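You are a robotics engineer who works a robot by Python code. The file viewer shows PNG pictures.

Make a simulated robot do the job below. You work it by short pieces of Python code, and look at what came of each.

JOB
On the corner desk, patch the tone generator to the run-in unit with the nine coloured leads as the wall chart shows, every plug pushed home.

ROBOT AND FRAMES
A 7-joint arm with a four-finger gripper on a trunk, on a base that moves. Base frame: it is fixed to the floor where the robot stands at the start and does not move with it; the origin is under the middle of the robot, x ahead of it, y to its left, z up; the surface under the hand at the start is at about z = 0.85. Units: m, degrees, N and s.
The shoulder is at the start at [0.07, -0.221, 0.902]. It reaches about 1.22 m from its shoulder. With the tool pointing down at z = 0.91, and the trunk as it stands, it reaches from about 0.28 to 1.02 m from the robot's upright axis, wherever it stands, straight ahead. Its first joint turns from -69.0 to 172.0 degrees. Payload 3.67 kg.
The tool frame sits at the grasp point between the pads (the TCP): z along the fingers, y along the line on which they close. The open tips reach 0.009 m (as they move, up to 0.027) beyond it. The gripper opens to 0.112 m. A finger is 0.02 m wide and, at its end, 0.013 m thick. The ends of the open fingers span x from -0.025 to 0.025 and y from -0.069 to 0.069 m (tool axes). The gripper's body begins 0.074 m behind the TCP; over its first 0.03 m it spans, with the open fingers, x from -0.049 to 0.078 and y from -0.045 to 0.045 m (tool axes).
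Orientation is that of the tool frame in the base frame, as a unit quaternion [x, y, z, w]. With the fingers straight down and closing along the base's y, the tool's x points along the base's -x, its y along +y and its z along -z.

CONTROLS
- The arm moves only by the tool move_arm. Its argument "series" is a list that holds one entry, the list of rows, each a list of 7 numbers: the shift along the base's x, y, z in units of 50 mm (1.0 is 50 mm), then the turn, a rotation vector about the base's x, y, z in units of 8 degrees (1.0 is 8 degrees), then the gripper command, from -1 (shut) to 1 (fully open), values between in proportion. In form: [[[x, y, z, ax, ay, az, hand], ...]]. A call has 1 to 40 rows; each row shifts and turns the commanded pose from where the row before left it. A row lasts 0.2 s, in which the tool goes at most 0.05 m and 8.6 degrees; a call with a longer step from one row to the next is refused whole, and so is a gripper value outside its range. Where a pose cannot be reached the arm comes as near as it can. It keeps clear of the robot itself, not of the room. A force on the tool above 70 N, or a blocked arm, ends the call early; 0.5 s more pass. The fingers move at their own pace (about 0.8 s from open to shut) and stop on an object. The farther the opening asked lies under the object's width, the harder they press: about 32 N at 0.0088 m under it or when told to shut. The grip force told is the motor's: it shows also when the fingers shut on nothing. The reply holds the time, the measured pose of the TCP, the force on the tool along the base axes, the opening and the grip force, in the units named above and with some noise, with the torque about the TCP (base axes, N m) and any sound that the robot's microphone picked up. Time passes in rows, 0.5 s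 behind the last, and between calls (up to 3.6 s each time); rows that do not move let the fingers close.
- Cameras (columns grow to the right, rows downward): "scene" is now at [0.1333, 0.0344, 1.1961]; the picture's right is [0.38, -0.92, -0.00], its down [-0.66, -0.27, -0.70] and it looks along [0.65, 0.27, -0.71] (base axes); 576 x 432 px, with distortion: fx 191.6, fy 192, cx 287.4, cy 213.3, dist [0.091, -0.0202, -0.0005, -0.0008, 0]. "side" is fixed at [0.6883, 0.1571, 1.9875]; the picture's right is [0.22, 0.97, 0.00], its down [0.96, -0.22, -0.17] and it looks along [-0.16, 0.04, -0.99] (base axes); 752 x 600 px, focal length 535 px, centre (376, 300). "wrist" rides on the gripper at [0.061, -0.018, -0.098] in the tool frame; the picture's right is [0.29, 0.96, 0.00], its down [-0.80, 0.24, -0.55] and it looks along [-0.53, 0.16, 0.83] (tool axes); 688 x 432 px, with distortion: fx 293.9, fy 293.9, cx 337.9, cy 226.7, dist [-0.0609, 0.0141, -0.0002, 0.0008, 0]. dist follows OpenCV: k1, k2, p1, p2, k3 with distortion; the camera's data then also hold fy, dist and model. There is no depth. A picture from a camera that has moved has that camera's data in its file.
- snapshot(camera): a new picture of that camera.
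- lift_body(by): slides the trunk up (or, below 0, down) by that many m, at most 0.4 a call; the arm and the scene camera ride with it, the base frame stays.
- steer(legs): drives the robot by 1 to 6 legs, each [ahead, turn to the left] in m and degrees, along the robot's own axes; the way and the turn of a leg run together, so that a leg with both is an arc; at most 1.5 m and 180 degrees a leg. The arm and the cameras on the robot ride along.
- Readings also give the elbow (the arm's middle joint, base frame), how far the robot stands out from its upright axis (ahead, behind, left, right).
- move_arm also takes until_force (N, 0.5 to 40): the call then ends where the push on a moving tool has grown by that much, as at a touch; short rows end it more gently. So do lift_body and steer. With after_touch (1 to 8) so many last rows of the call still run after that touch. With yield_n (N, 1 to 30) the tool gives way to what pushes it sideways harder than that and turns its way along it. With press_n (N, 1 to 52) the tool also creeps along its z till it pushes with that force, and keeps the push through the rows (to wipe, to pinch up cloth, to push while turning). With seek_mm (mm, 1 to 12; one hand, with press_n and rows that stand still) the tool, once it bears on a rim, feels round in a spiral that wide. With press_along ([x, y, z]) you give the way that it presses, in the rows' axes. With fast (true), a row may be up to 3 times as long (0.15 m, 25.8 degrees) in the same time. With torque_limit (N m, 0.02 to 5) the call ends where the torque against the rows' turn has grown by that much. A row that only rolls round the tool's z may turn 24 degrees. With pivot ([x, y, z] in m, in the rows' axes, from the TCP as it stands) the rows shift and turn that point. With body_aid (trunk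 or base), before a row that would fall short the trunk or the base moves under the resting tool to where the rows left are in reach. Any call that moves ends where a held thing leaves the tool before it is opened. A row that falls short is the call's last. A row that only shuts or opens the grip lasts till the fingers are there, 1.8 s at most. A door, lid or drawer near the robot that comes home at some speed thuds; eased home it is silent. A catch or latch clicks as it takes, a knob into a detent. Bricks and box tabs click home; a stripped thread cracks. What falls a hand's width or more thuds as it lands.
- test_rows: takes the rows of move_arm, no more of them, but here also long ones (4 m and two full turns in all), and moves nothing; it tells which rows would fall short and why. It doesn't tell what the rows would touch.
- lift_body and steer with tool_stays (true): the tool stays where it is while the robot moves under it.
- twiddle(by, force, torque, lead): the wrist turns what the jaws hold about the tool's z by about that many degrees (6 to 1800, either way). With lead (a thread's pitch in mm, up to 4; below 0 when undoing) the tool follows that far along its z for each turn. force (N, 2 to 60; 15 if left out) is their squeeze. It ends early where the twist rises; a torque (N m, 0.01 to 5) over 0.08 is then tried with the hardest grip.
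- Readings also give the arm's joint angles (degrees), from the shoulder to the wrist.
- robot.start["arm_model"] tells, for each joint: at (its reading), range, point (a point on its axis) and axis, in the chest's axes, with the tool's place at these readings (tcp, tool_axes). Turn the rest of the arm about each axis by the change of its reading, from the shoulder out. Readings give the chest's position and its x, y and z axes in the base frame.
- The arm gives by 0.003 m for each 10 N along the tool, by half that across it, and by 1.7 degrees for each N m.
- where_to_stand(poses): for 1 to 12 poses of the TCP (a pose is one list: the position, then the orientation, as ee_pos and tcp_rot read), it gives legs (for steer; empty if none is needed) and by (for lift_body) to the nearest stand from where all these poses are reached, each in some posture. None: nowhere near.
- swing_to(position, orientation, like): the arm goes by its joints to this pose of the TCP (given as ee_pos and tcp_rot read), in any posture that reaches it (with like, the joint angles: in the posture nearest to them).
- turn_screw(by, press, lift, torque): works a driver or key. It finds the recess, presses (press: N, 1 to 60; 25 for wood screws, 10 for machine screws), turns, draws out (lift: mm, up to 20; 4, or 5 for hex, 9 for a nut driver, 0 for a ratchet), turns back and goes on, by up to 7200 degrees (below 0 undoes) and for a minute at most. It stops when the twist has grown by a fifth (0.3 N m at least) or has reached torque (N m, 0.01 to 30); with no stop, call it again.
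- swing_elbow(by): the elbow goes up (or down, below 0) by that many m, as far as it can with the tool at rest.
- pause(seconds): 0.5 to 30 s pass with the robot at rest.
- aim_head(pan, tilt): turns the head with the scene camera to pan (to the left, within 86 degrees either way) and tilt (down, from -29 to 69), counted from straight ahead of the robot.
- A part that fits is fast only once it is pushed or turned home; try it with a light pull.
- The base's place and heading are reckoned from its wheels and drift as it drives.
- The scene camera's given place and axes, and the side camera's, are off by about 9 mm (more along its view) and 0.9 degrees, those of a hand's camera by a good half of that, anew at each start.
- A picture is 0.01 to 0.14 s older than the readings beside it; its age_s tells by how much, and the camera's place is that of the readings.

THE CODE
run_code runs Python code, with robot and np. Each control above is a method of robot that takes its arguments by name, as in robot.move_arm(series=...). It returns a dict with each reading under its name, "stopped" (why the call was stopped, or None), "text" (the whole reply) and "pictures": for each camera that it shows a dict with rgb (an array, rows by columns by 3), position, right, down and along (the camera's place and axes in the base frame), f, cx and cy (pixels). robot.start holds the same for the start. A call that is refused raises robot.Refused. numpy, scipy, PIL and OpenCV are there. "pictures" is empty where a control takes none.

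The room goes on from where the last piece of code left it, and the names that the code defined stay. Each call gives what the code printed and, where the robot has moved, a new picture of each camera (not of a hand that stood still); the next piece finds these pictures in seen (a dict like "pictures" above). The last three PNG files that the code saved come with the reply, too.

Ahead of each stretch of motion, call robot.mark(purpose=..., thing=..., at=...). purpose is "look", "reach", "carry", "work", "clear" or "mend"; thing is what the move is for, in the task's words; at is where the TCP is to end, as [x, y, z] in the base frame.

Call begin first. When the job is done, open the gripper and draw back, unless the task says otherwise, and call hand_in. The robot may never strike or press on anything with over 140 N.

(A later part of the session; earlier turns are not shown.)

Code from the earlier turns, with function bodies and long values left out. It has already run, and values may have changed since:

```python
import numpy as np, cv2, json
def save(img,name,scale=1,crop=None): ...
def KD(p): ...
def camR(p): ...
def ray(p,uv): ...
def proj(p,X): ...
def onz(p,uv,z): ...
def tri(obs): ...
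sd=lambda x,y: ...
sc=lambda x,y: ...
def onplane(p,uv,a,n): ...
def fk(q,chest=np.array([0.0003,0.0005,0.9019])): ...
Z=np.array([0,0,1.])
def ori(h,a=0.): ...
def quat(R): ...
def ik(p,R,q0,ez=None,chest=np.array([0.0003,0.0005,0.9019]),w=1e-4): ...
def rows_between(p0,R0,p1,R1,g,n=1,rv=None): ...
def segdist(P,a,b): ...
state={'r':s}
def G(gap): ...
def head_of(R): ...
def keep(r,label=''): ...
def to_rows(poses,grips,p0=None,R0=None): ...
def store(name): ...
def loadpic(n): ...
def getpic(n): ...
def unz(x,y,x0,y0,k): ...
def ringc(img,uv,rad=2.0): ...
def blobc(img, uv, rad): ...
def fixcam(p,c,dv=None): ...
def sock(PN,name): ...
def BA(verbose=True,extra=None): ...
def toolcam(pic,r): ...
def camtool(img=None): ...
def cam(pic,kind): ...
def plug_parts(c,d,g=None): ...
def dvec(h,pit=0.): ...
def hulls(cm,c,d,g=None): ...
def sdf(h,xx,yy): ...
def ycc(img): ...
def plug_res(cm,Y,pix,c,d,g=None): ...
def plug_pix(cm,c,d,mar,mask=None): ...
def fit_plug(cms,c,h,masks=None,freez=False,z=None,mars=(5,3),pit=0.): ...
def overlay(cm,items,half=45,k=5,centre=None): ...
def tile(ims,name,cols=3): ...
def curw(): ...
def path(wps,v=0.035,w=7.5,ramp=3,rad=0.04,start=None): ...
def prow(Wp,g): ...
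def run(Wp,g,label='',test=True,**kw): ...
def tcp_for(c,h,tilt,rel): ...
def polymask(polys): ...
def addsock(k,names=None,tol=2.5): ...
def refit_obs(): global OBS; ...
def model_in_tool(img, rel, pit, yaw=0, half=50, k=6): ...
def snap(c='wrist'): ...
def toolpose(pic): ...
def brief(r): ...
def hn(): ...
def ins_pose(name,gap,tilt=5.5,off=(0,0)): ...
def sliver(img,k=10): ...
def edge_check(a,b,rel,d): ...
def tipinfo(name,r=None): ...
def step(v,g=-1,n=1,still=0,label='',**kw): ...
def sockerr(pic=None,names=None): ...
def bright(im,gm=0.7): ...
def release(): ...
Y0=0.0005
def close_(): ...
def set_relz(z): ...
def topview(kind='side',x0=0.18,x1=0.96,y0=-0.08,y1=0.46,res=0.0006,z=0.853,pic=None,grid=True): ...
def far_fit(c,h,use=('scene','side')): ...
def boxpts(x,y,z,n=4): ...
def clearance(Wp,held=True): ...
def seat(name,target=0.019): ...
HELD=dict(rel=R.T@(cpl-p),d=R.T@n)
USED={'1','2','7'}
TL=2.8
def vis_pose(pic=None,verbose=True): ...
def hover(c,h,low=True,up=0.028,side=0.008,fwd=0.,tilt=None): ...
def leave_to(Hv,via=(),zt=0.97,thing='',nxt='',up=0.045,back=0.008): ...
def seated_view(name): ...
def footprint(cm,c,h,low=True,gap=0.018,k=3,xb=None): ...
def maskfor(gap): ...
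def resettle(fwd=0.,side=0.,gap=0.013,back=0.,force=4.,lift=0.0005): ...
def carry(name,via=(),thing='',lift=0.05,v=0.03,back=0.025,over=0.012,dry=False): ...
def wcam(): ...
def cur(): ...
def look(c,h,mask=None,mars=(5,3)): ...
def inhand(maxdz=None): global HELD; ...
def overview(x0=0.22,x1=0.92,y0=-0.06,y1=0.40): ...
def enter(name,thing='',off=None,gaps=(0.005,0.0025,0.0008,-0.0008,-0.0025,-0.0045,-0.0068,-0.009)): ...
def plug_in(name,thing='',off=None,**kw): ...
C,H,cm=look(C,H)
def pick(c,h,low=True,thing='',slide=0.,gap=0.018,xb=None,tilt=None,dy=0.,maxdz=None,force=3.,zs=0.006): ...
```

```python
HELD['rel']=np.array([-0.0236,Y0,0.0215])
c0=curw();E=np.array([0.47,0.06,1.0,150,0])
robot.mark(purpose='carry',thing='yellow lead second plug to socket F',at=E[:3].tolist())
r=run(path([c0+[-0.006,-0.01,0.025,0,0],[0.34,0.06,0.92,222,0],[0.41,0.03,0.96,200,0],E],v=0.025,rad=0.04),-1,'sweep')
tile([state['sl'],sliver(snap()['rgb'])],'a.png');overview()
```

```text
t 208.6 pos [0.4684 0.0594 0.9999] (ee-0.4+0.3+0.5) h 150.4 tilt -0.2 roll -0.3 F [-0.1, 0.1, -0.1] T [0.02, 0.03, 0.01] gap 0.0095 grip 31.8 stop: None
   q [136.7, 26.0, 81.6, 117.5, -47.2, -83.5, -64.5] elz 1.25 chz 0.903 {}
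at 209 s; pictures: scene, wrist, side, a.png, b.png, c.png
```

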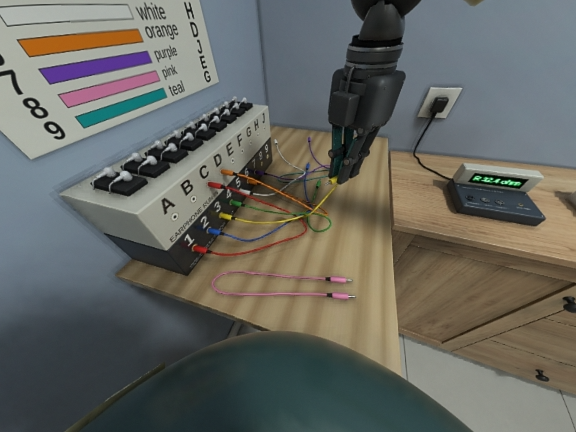

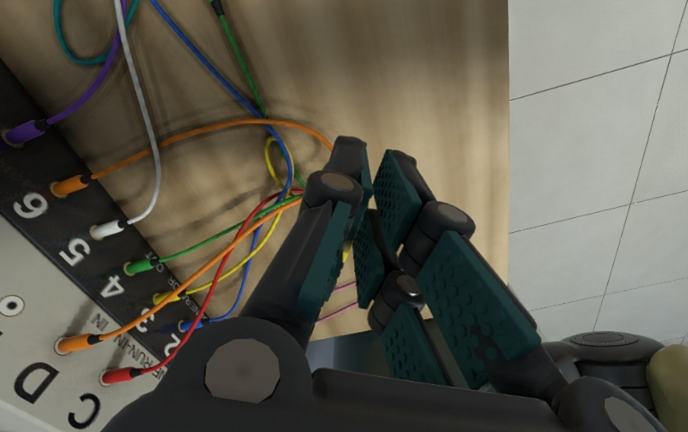

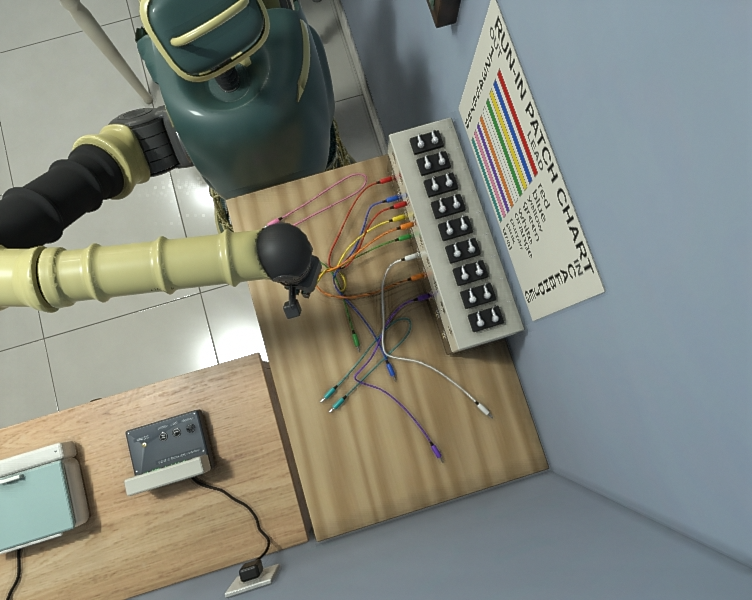

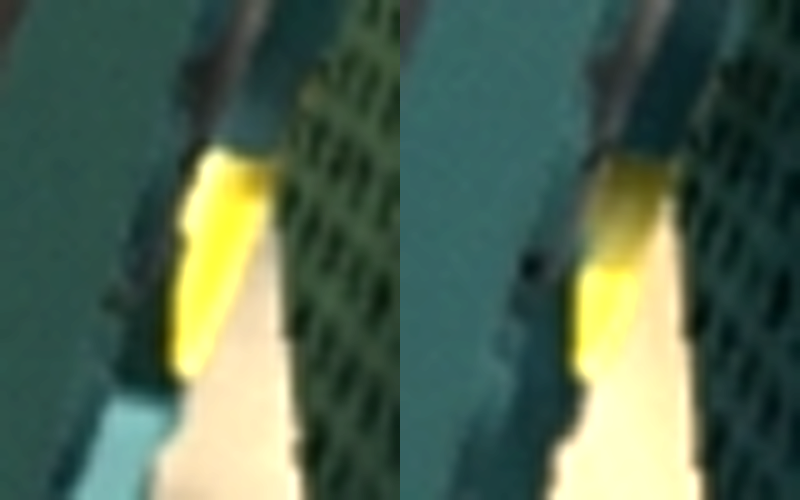

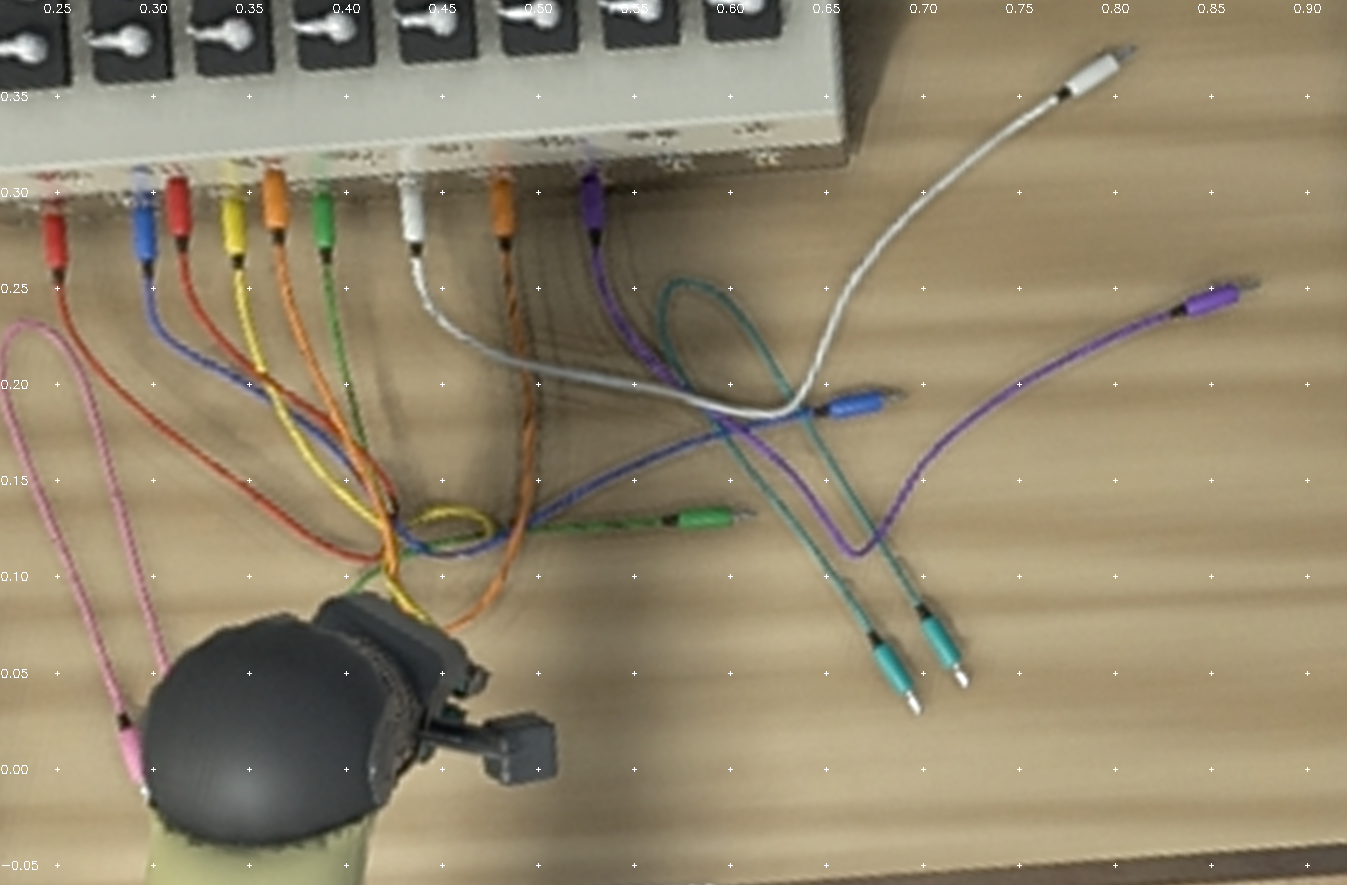

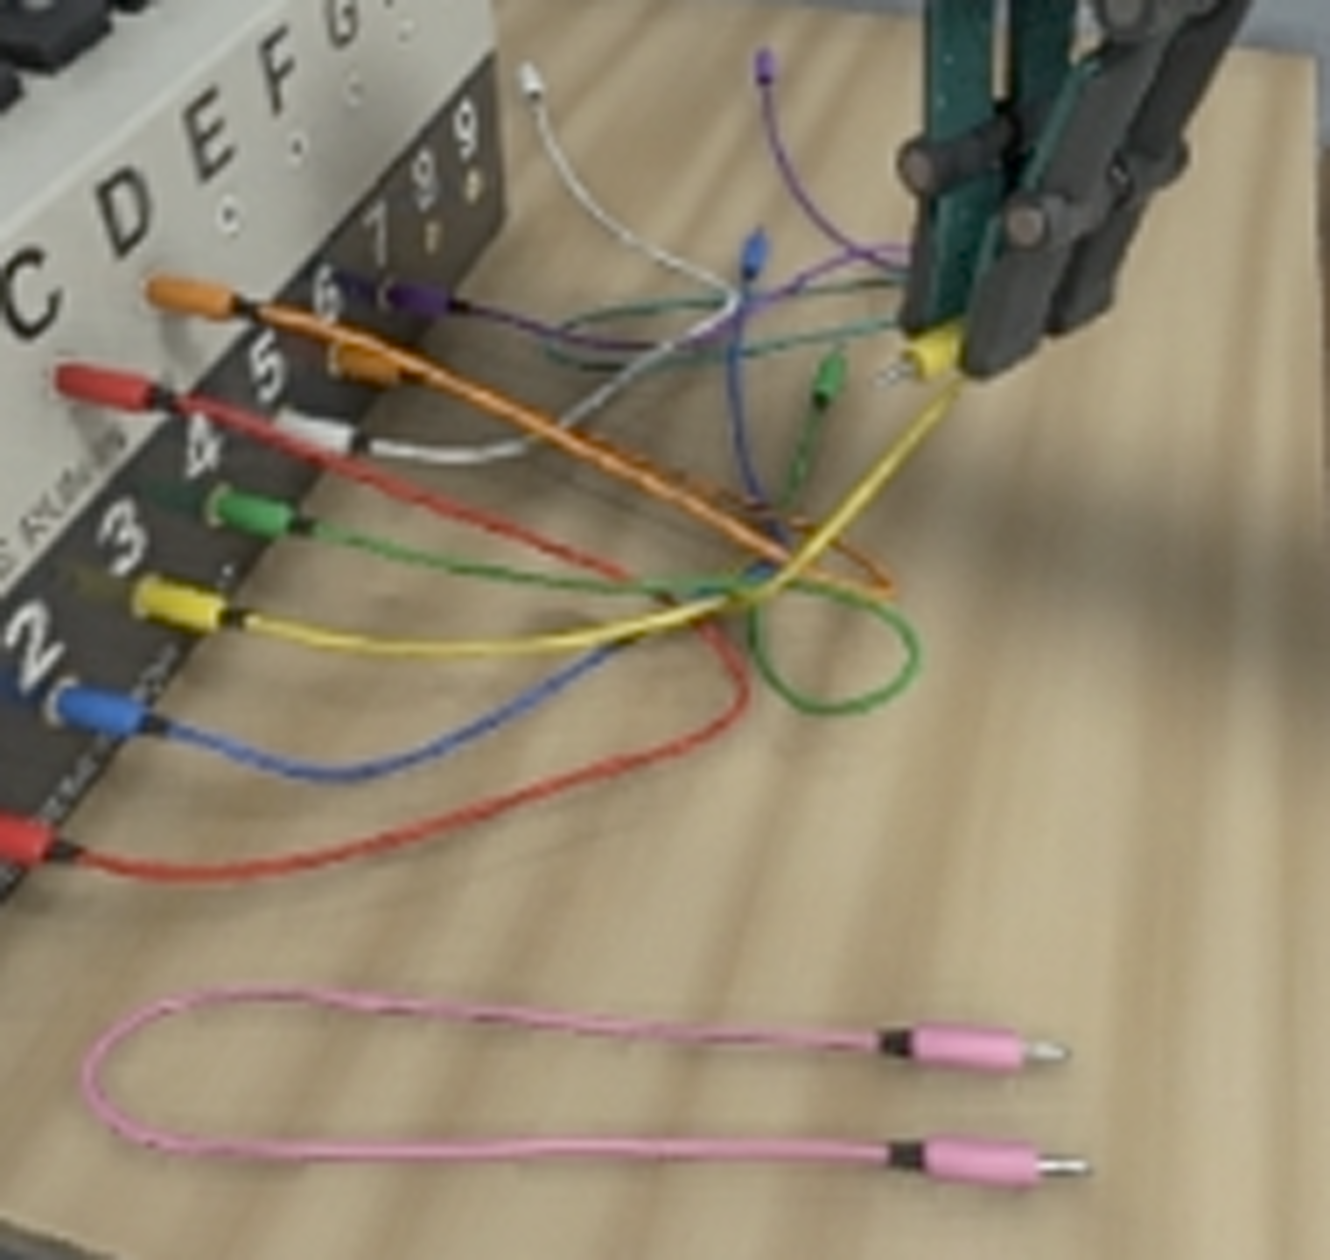

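```python
r=carry('F',[[0.48,0.14,1.015,110,0]],'yellow lead second plug to socket F',lift=0,over=0.002,v=0.022)
overview()
```

```text
clear [142 144 146 149 139 119  97  75  54  33  15   5   1] tilt 0.0
t 211.6 pos [0.4915 0.2427 0.9979] (ee+0.1+0.6+0.6) h 94.1 tilt 0.5 roll 0.3 F [-0.8, 0.3, -0.2] T [-0.03, -0.01, -0.01] gap 0.0095 grip 32.0 stop: None
   q [144.3, 3.3, 72.1, 99.6, -35.8, -74.1, -15.0] elz 1.32 chz 0.903 {}
   vis: cam->true [ 0.4 -0.4  0.1] ee->true [ 0.1 -1.4 -1.2] [('8', [0.1, -0.1]), ('9', [-0.0, -0.1]), ('A', [-0.1, -0.0]), ('B', [0.1, -0.0]), ('H', [0.0, 0.1]), ('J', [-0.1, 0.1])]
   tip depth -8.0 u 0.5 z 0.3 | Fn 0.4 Fu -0.8 Fz -0.2 Tu -0.03 Tz -0.01
at 213 s; pictures: scene, wrist, side, a.png, b.png, c.png
```

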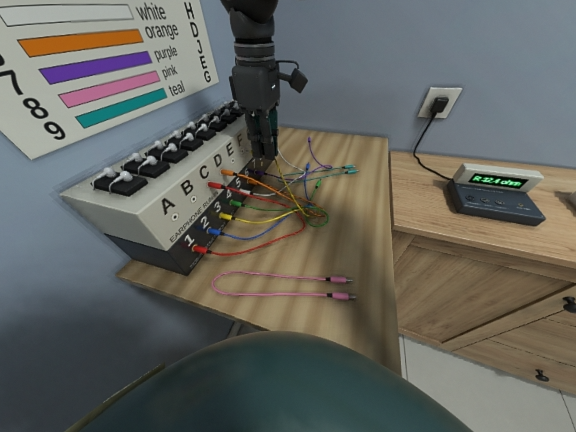

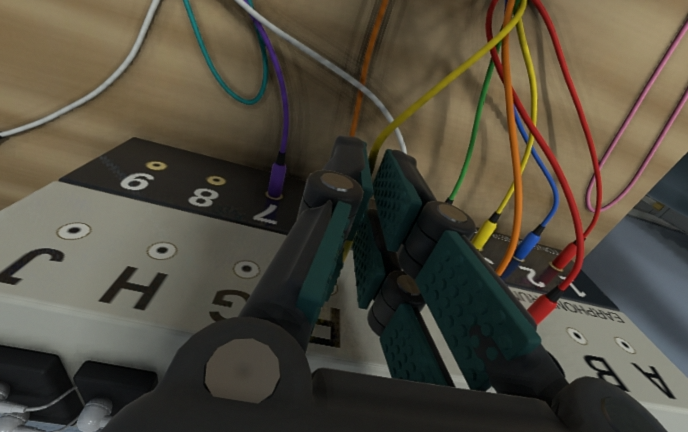

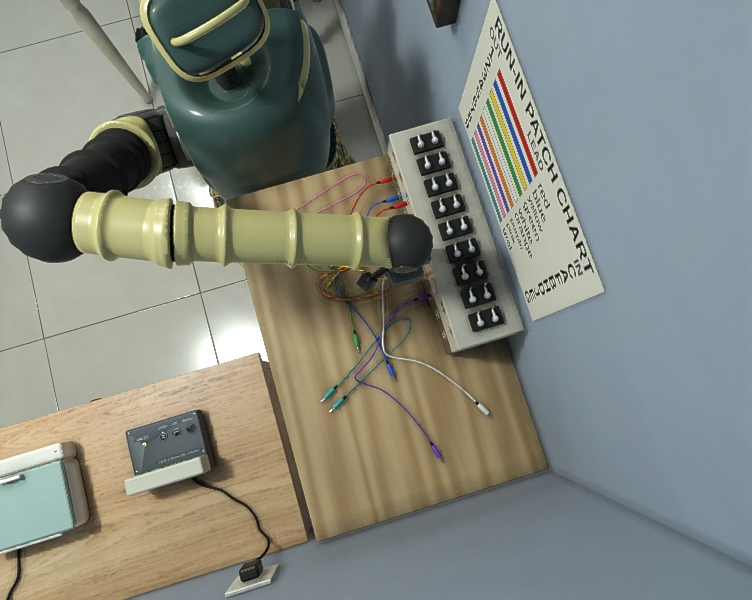

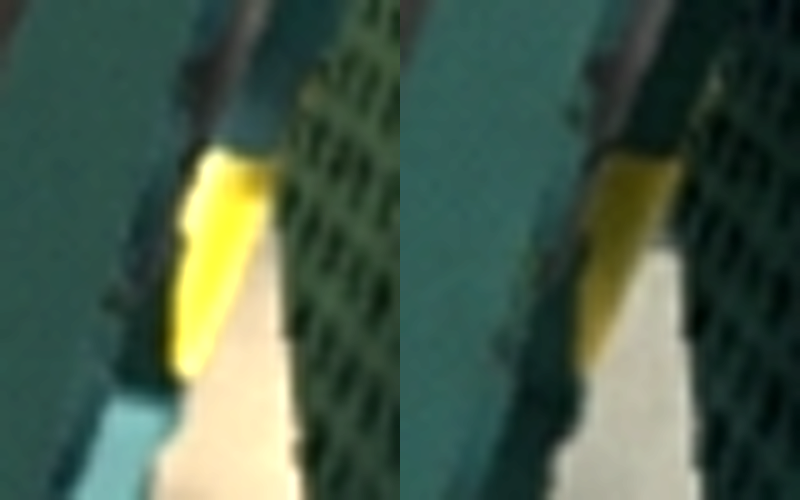

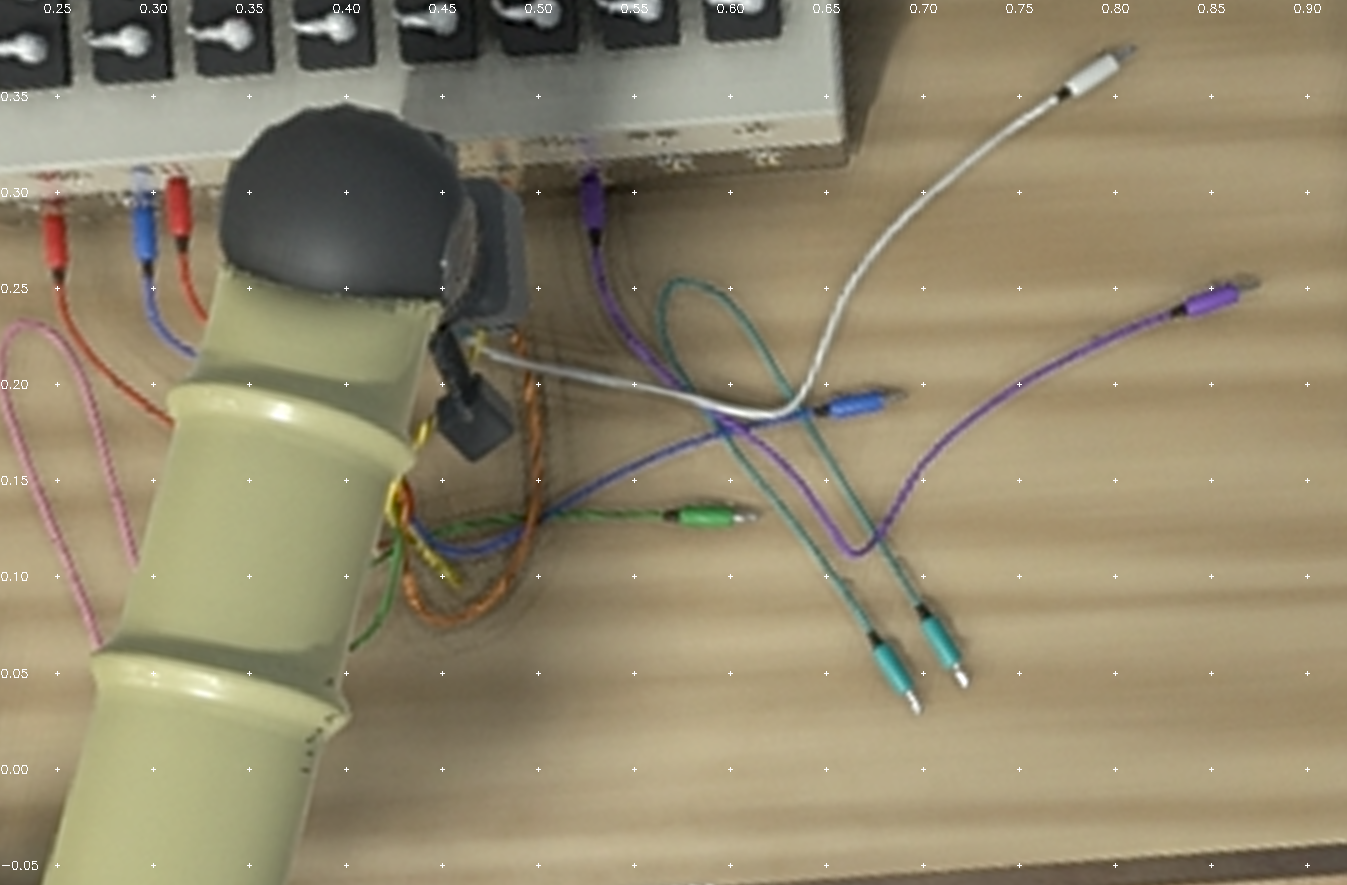

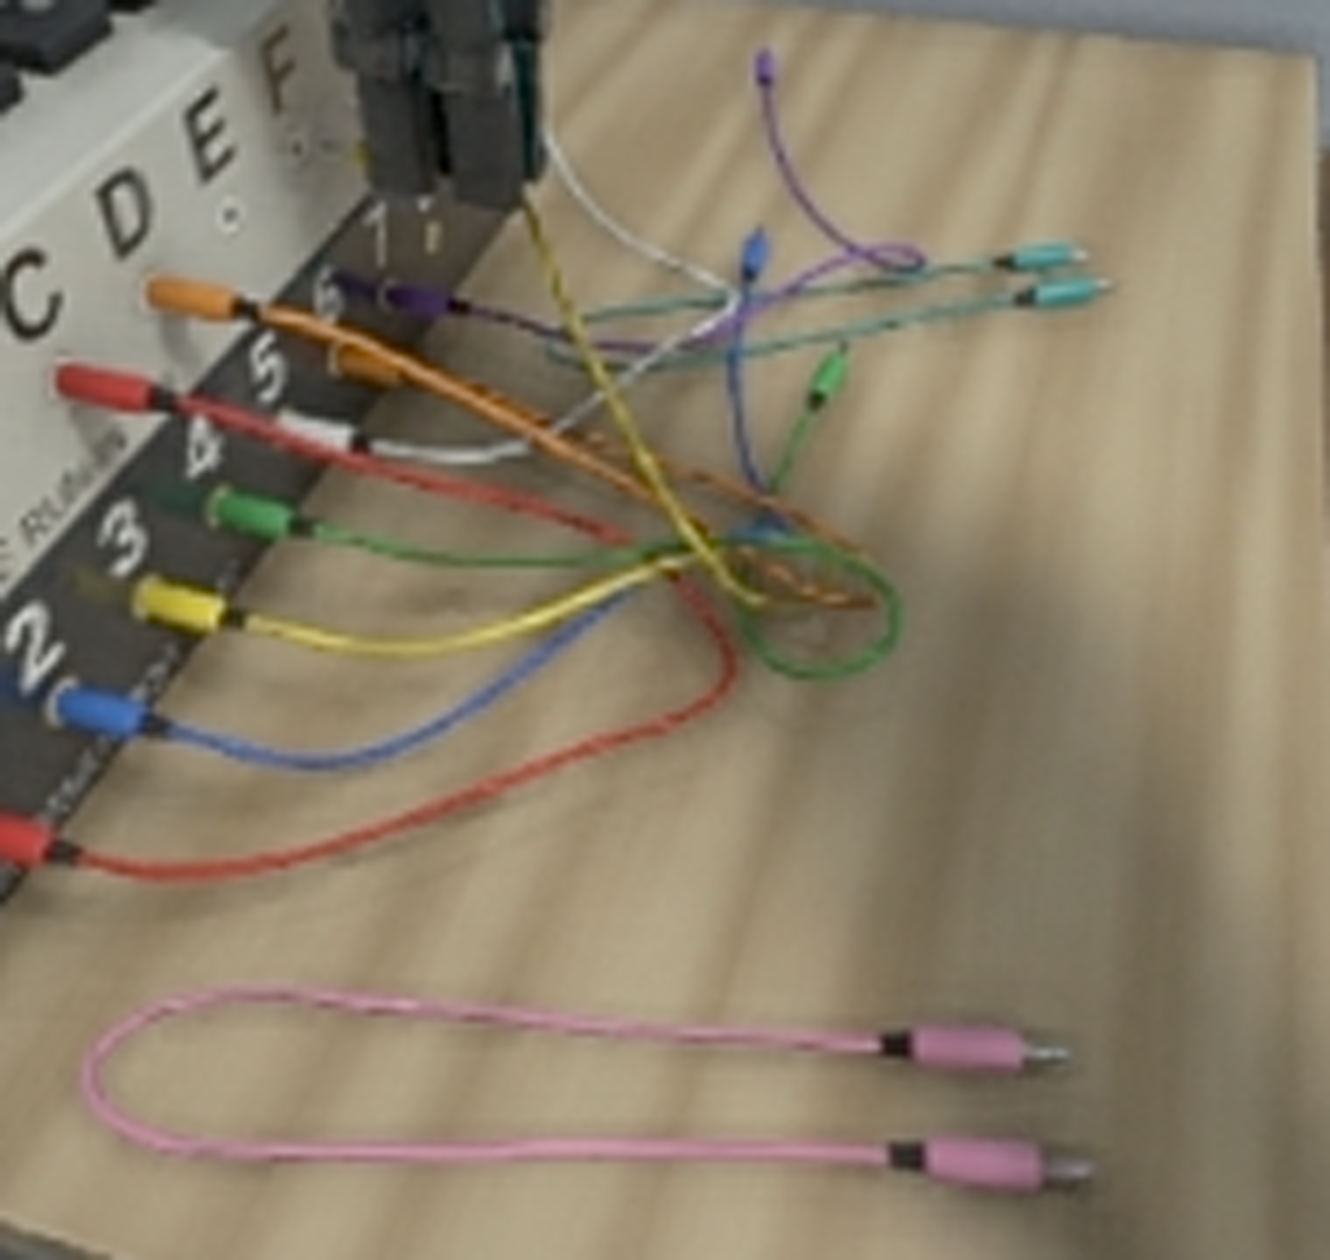

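```python
plug_in('F','yellow lead second plug into socket F',off=(-0.0002,-0.0007))
overview(0.25,0.75,-0.02,0.32)
```

```text
t 214.6 pos [0.4891 0.2578 0.9966] (ee-0.4+0.5+1.5) h 93.7 tilt -0.3 roll 0.1 F [0.5, -2.4, -1.5] T [-0.18, 0.02, 0.03] gap 0.0095 grip 31.4 stop: None
   q [144.6, 1.2, 72.1, 97.8, -35.2, -74.6, -14.4] elz 1.32 chz 0.903 {}
   tip depth 7.7 u -0.3 z -0.9 | Fn -2.4 Fu 0.3 Fz -1.5 Tu -0.18 Tz 0.03
   tip depth 7.7 u -0.3 z -0.9 | Fn -2.4 Fu 0.3 Fz -1.5 Tu -0.18 Tz 0.03
t 216.3 pos [0.4889 0.2646 0.9967] (ee+0.2+0.1+0.7) h 93.9 tilt -0.6 roll 0.2 F [-2.2, -14.8, 0.2] T [-0.26, 0.07, 0.16] gap 0.0095 grip 31.6 stop: None
   q [144.5, 0.2, 72.2, 96.9, -35.0, -75.0, -14.7] elz 1.32 chz 0.902 {'mean force': [-2.72, -14.61, -0.06], 'heard': 'snap'}
   tip depth 14.5 u -0.2 z -1.1 | Fn -14.4 Fu -3.8 Fz -0.1 Tu -0.25 Tz 0.16
t 217.4 pos [0.489  0.2645 0.9962] (ee+0.0-0.1+0.8) h 93.8 tilt -0.1 roll 0.1 F [-1.8, 2.0, -1.2] T [0.02, 0.05, 0.09] gap 0.0095 grip 32.5 stop: None
   q [144.2, 0.8, 72.5, 97.3, -35.5, -74.6, -14.2] elz 1.32 chz 0.903 {'mean force': [-2.0, 1.74, -0.18]}
   tip depth 14.5 u -0.1 z -1.1 | Fn 1.9 Fu -1.9 Fz -0.2 Tu 0.02 Tz 0.09
CHECK
at 217 s; pictures: scene, wrist, side, a.png, b.png, c.png
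```

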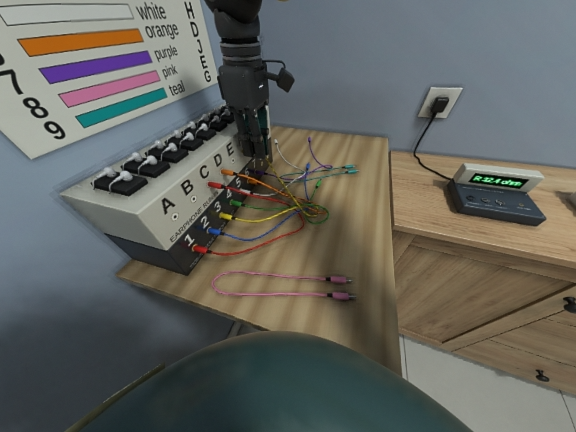

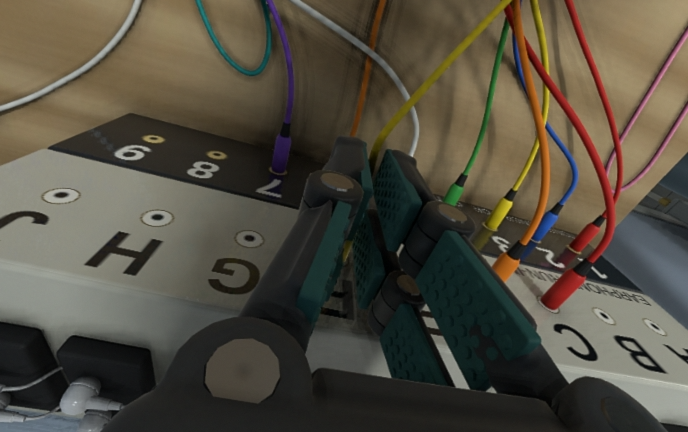

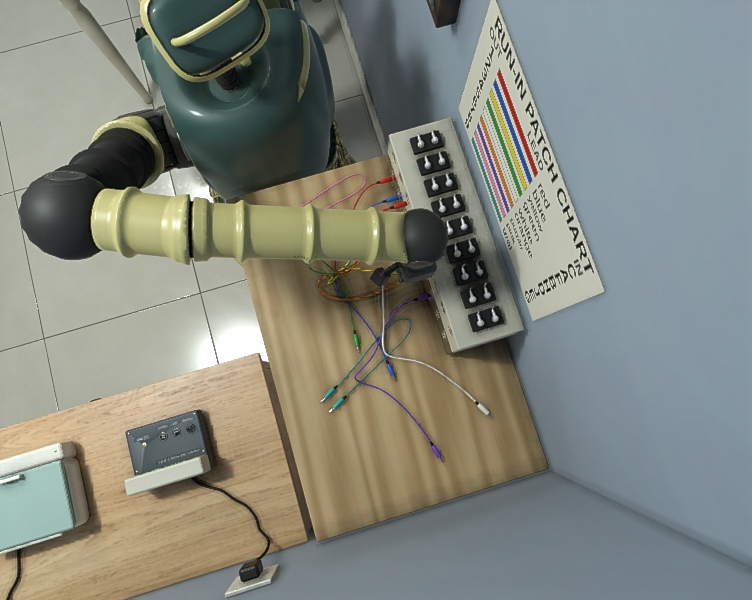

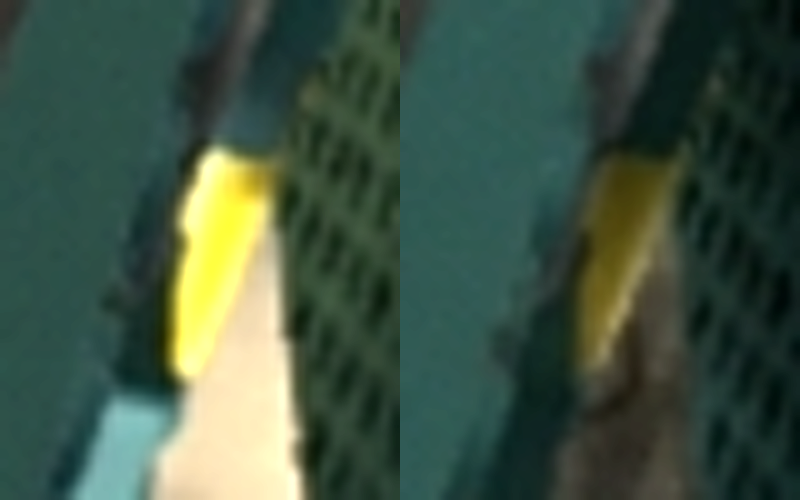

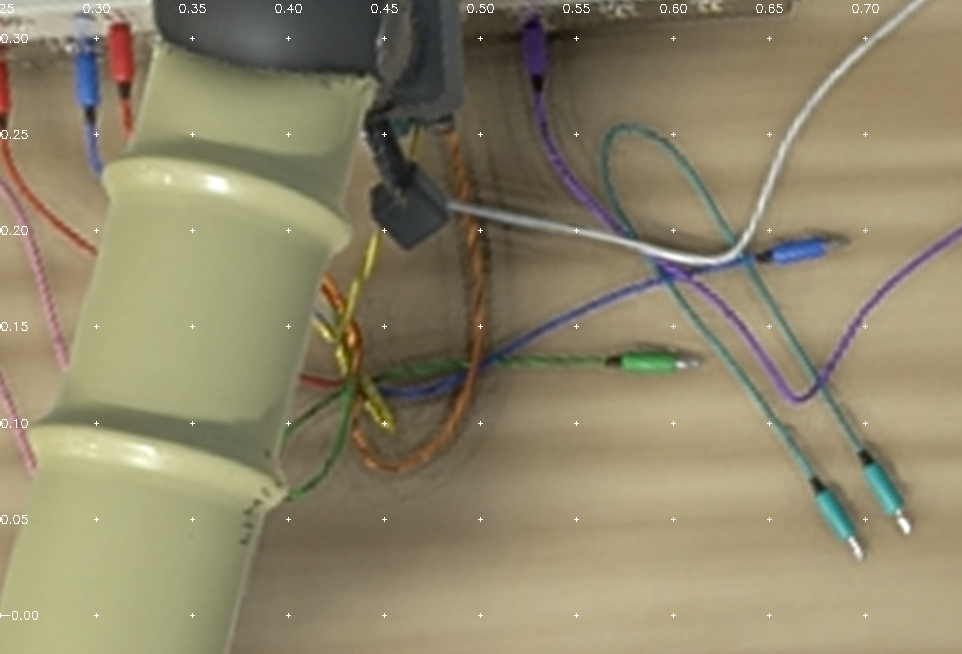

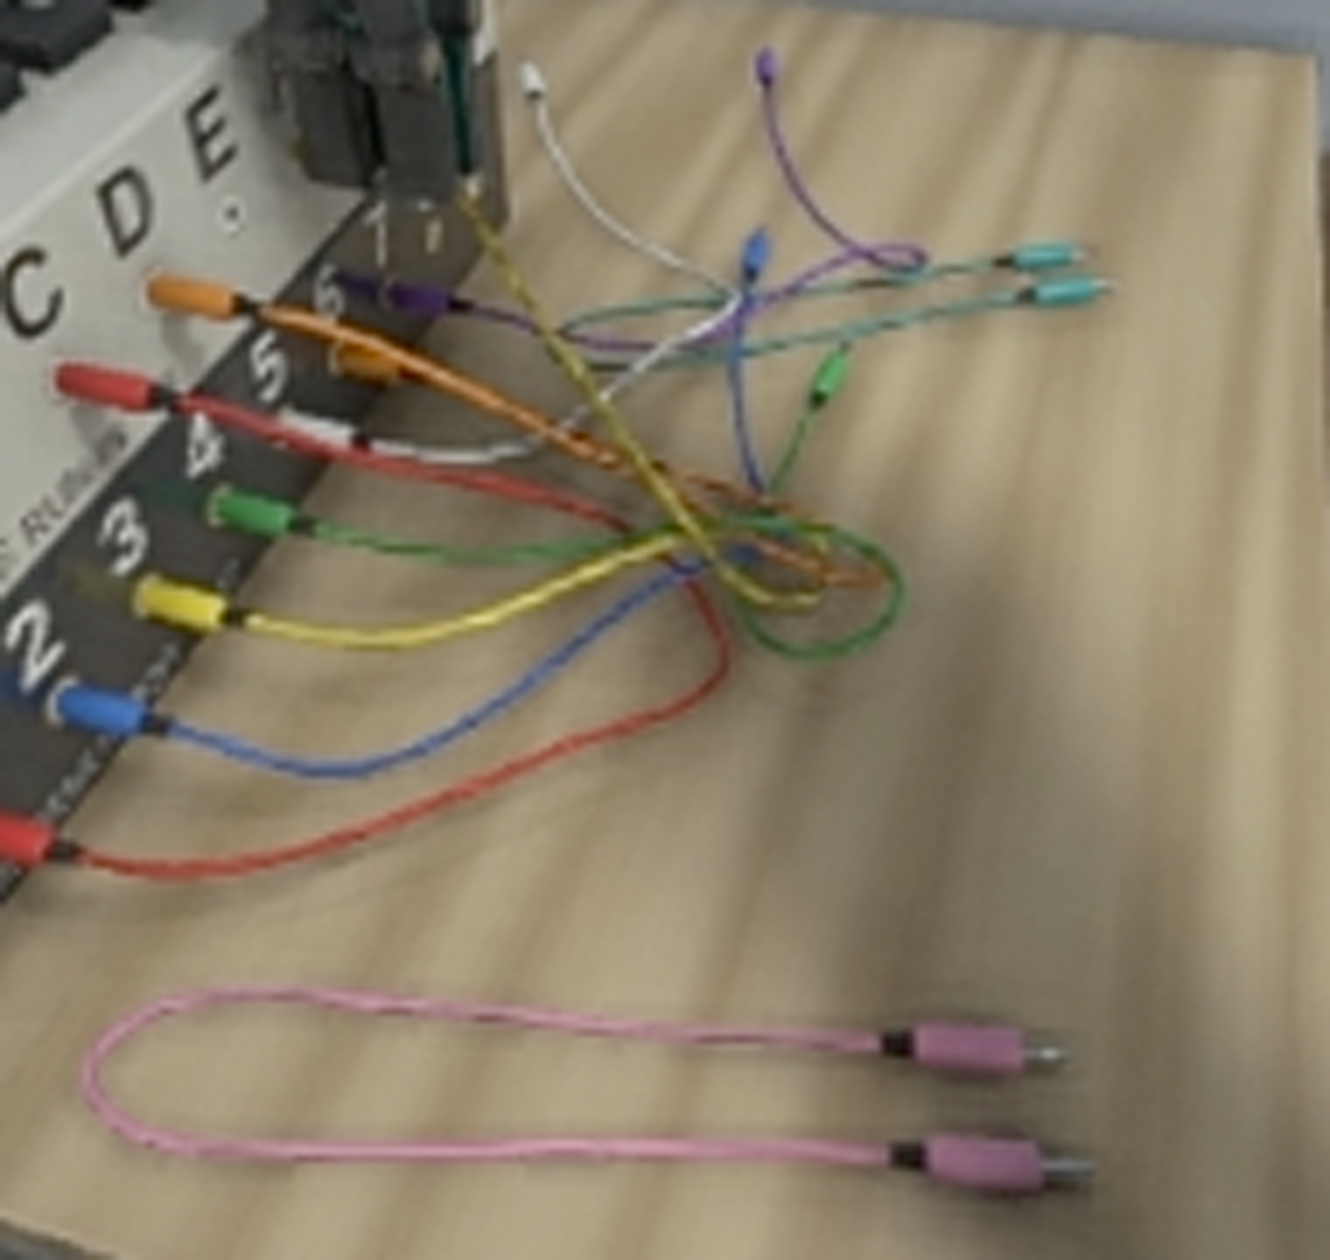

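```python
USED.add('F')
def seat(name,target=0.0185):
    n=dvec(hn());d=tipinfo(name);heard=[]
    F0=max(0,-np.array(state['r']['force'])@n)
    r=step(n*(target-d-F0/2900),n=5,still=2,label='push');d=tipinfo(name);heard.append(r.get('heard'))
    for k in range(3):
        Fn=-np.array(r['mean force'])@n;Tu=np.array(r['ft_torque'])@dvec(hn()-90)
        if r['finger_gap']<0.008: print('GRIP LOST');return False
        if any(h_ and 'snap' in h_ for h_ in heard) or Fn>22 or Tu>0.1: break
        r=step(n*0.002,n=2,still=2,label='push');d=tipinfo(name);heard.append(r.get('heard'))
    Fn=-np.array(r['mean force'])@n
    if not any(h_ and 'snap' in h_ for h_ in heard): print('NO SNAP');return False
    r=step(-n*((Fn+5)/3000),n=3,still=2,label='pull');d2=tipinfo(name)
    Fp=np.array(r['mean force'])@n
    return bool(Fp>1.5 and d-d2<0.0016)
C,H=far_fit([0.587,0.132],0)
r=leave_to(hover(C,H,False),via=[[0.545,0.18,1.04,55,0]],zt=0.985,thing='yellow lead plug in socket F',nxt='green lead second plug',up=0.04)
C,H,cm=look(C,H);tile([footprint(cm,C,H,False,k=3),seated_view('F')],'a.png')
```

```text
far fit [0.587  0.1313 0.8553] h -2.0 err 4.6
clear [ 11  16  29  42  55  67  78  88  98 104 108 113 119 127 105  73  54  47]
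t 218.0 pos [0.4897 0.2629 0.9973] (ee-1.0-0.0+0.7) h 93.8 tilt 0.0 roll 0.1 F [-0.1, 0.0, -0.7] T [-0.04, -0.01, 0.01] gap 0.0205 grip 0.0 stop: None
   q [144.2, 0.9, 72.6, 97.3, -35.5, -74.6, -14.3] elz 1.32 chz 0.903 {'mean force': [-0.67, 1.18, -0.32]}
t 222.1 pos [0.5629 0.1249 0.905 ] (ee-0.6-0.0+0.3) h -1.8 tilt -0.2 roll -0.0 F [-0.3, 0.3, 0.0] T [-0.04, 0.0, -0.01] gap 0.0205 grip 0.0 stop: None
   q [156.7, -0.2, 43.4, 108.4, -18.9, -55.8, 53.8] elz 1.37 chz 0.903 {}
plug [0.5867 0.1323 0.8553] h -1.3 err 4.2 moved [-0.3  1.   0. ] in tool [-0.0237  0.0082  0.0496]
at 222 s; pictures: scene, wrist, side, a.png
```

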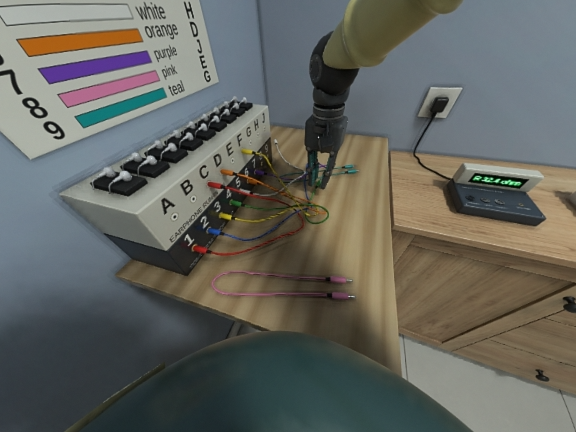

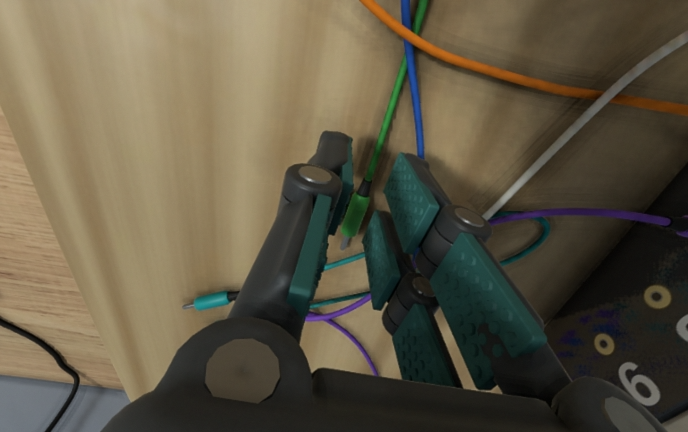

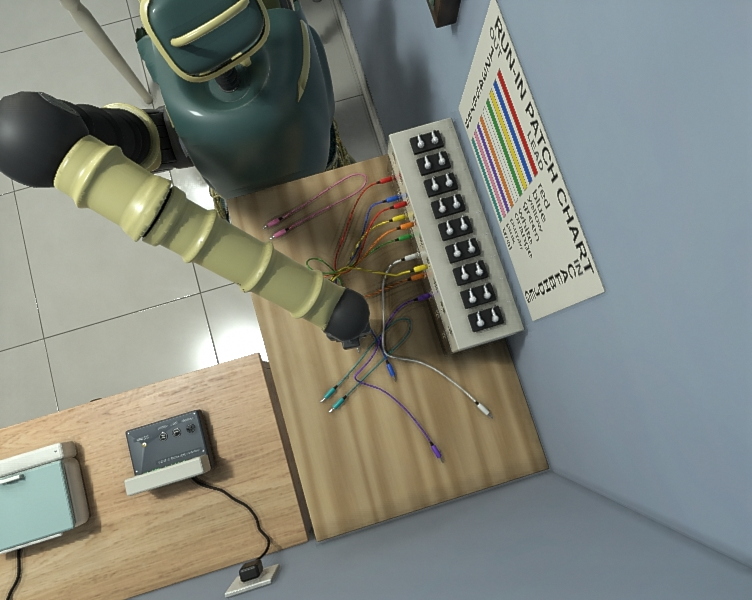

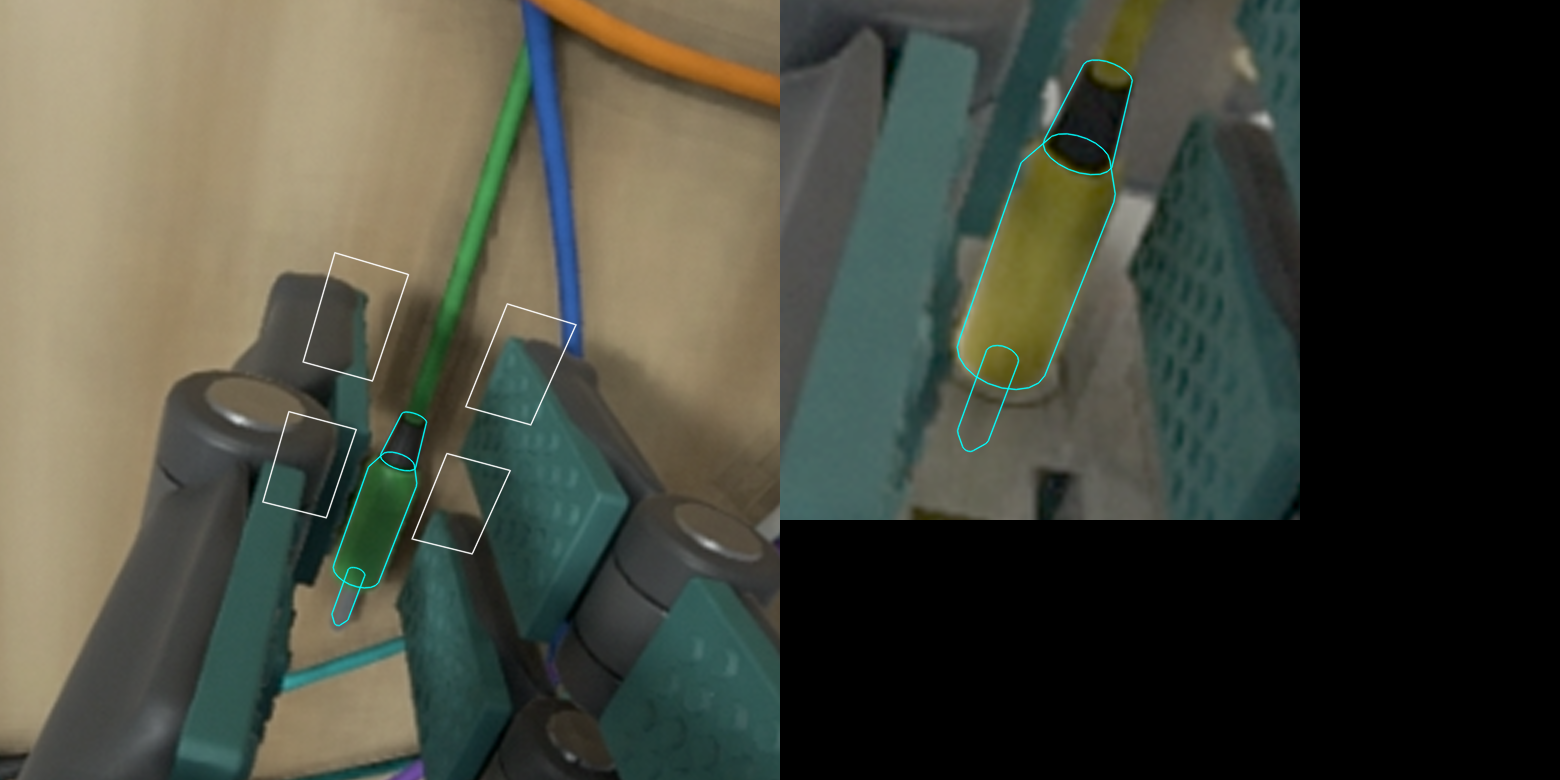

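```python
import inspect
print(C,H,curw(),USED)
overview(0.15,0.95,-0.1,0.45)
```

```text
[0.5867 0.1323 0.8553] -1.3277638794563558 [ 0.5629  0.1249  0.905  -1.7559 -0.197 ] {'7', 'F', '2', '4', '1', 'D', 'C', '5', '6', '3'}
at 222 s; pictures: b.png, c.png
```

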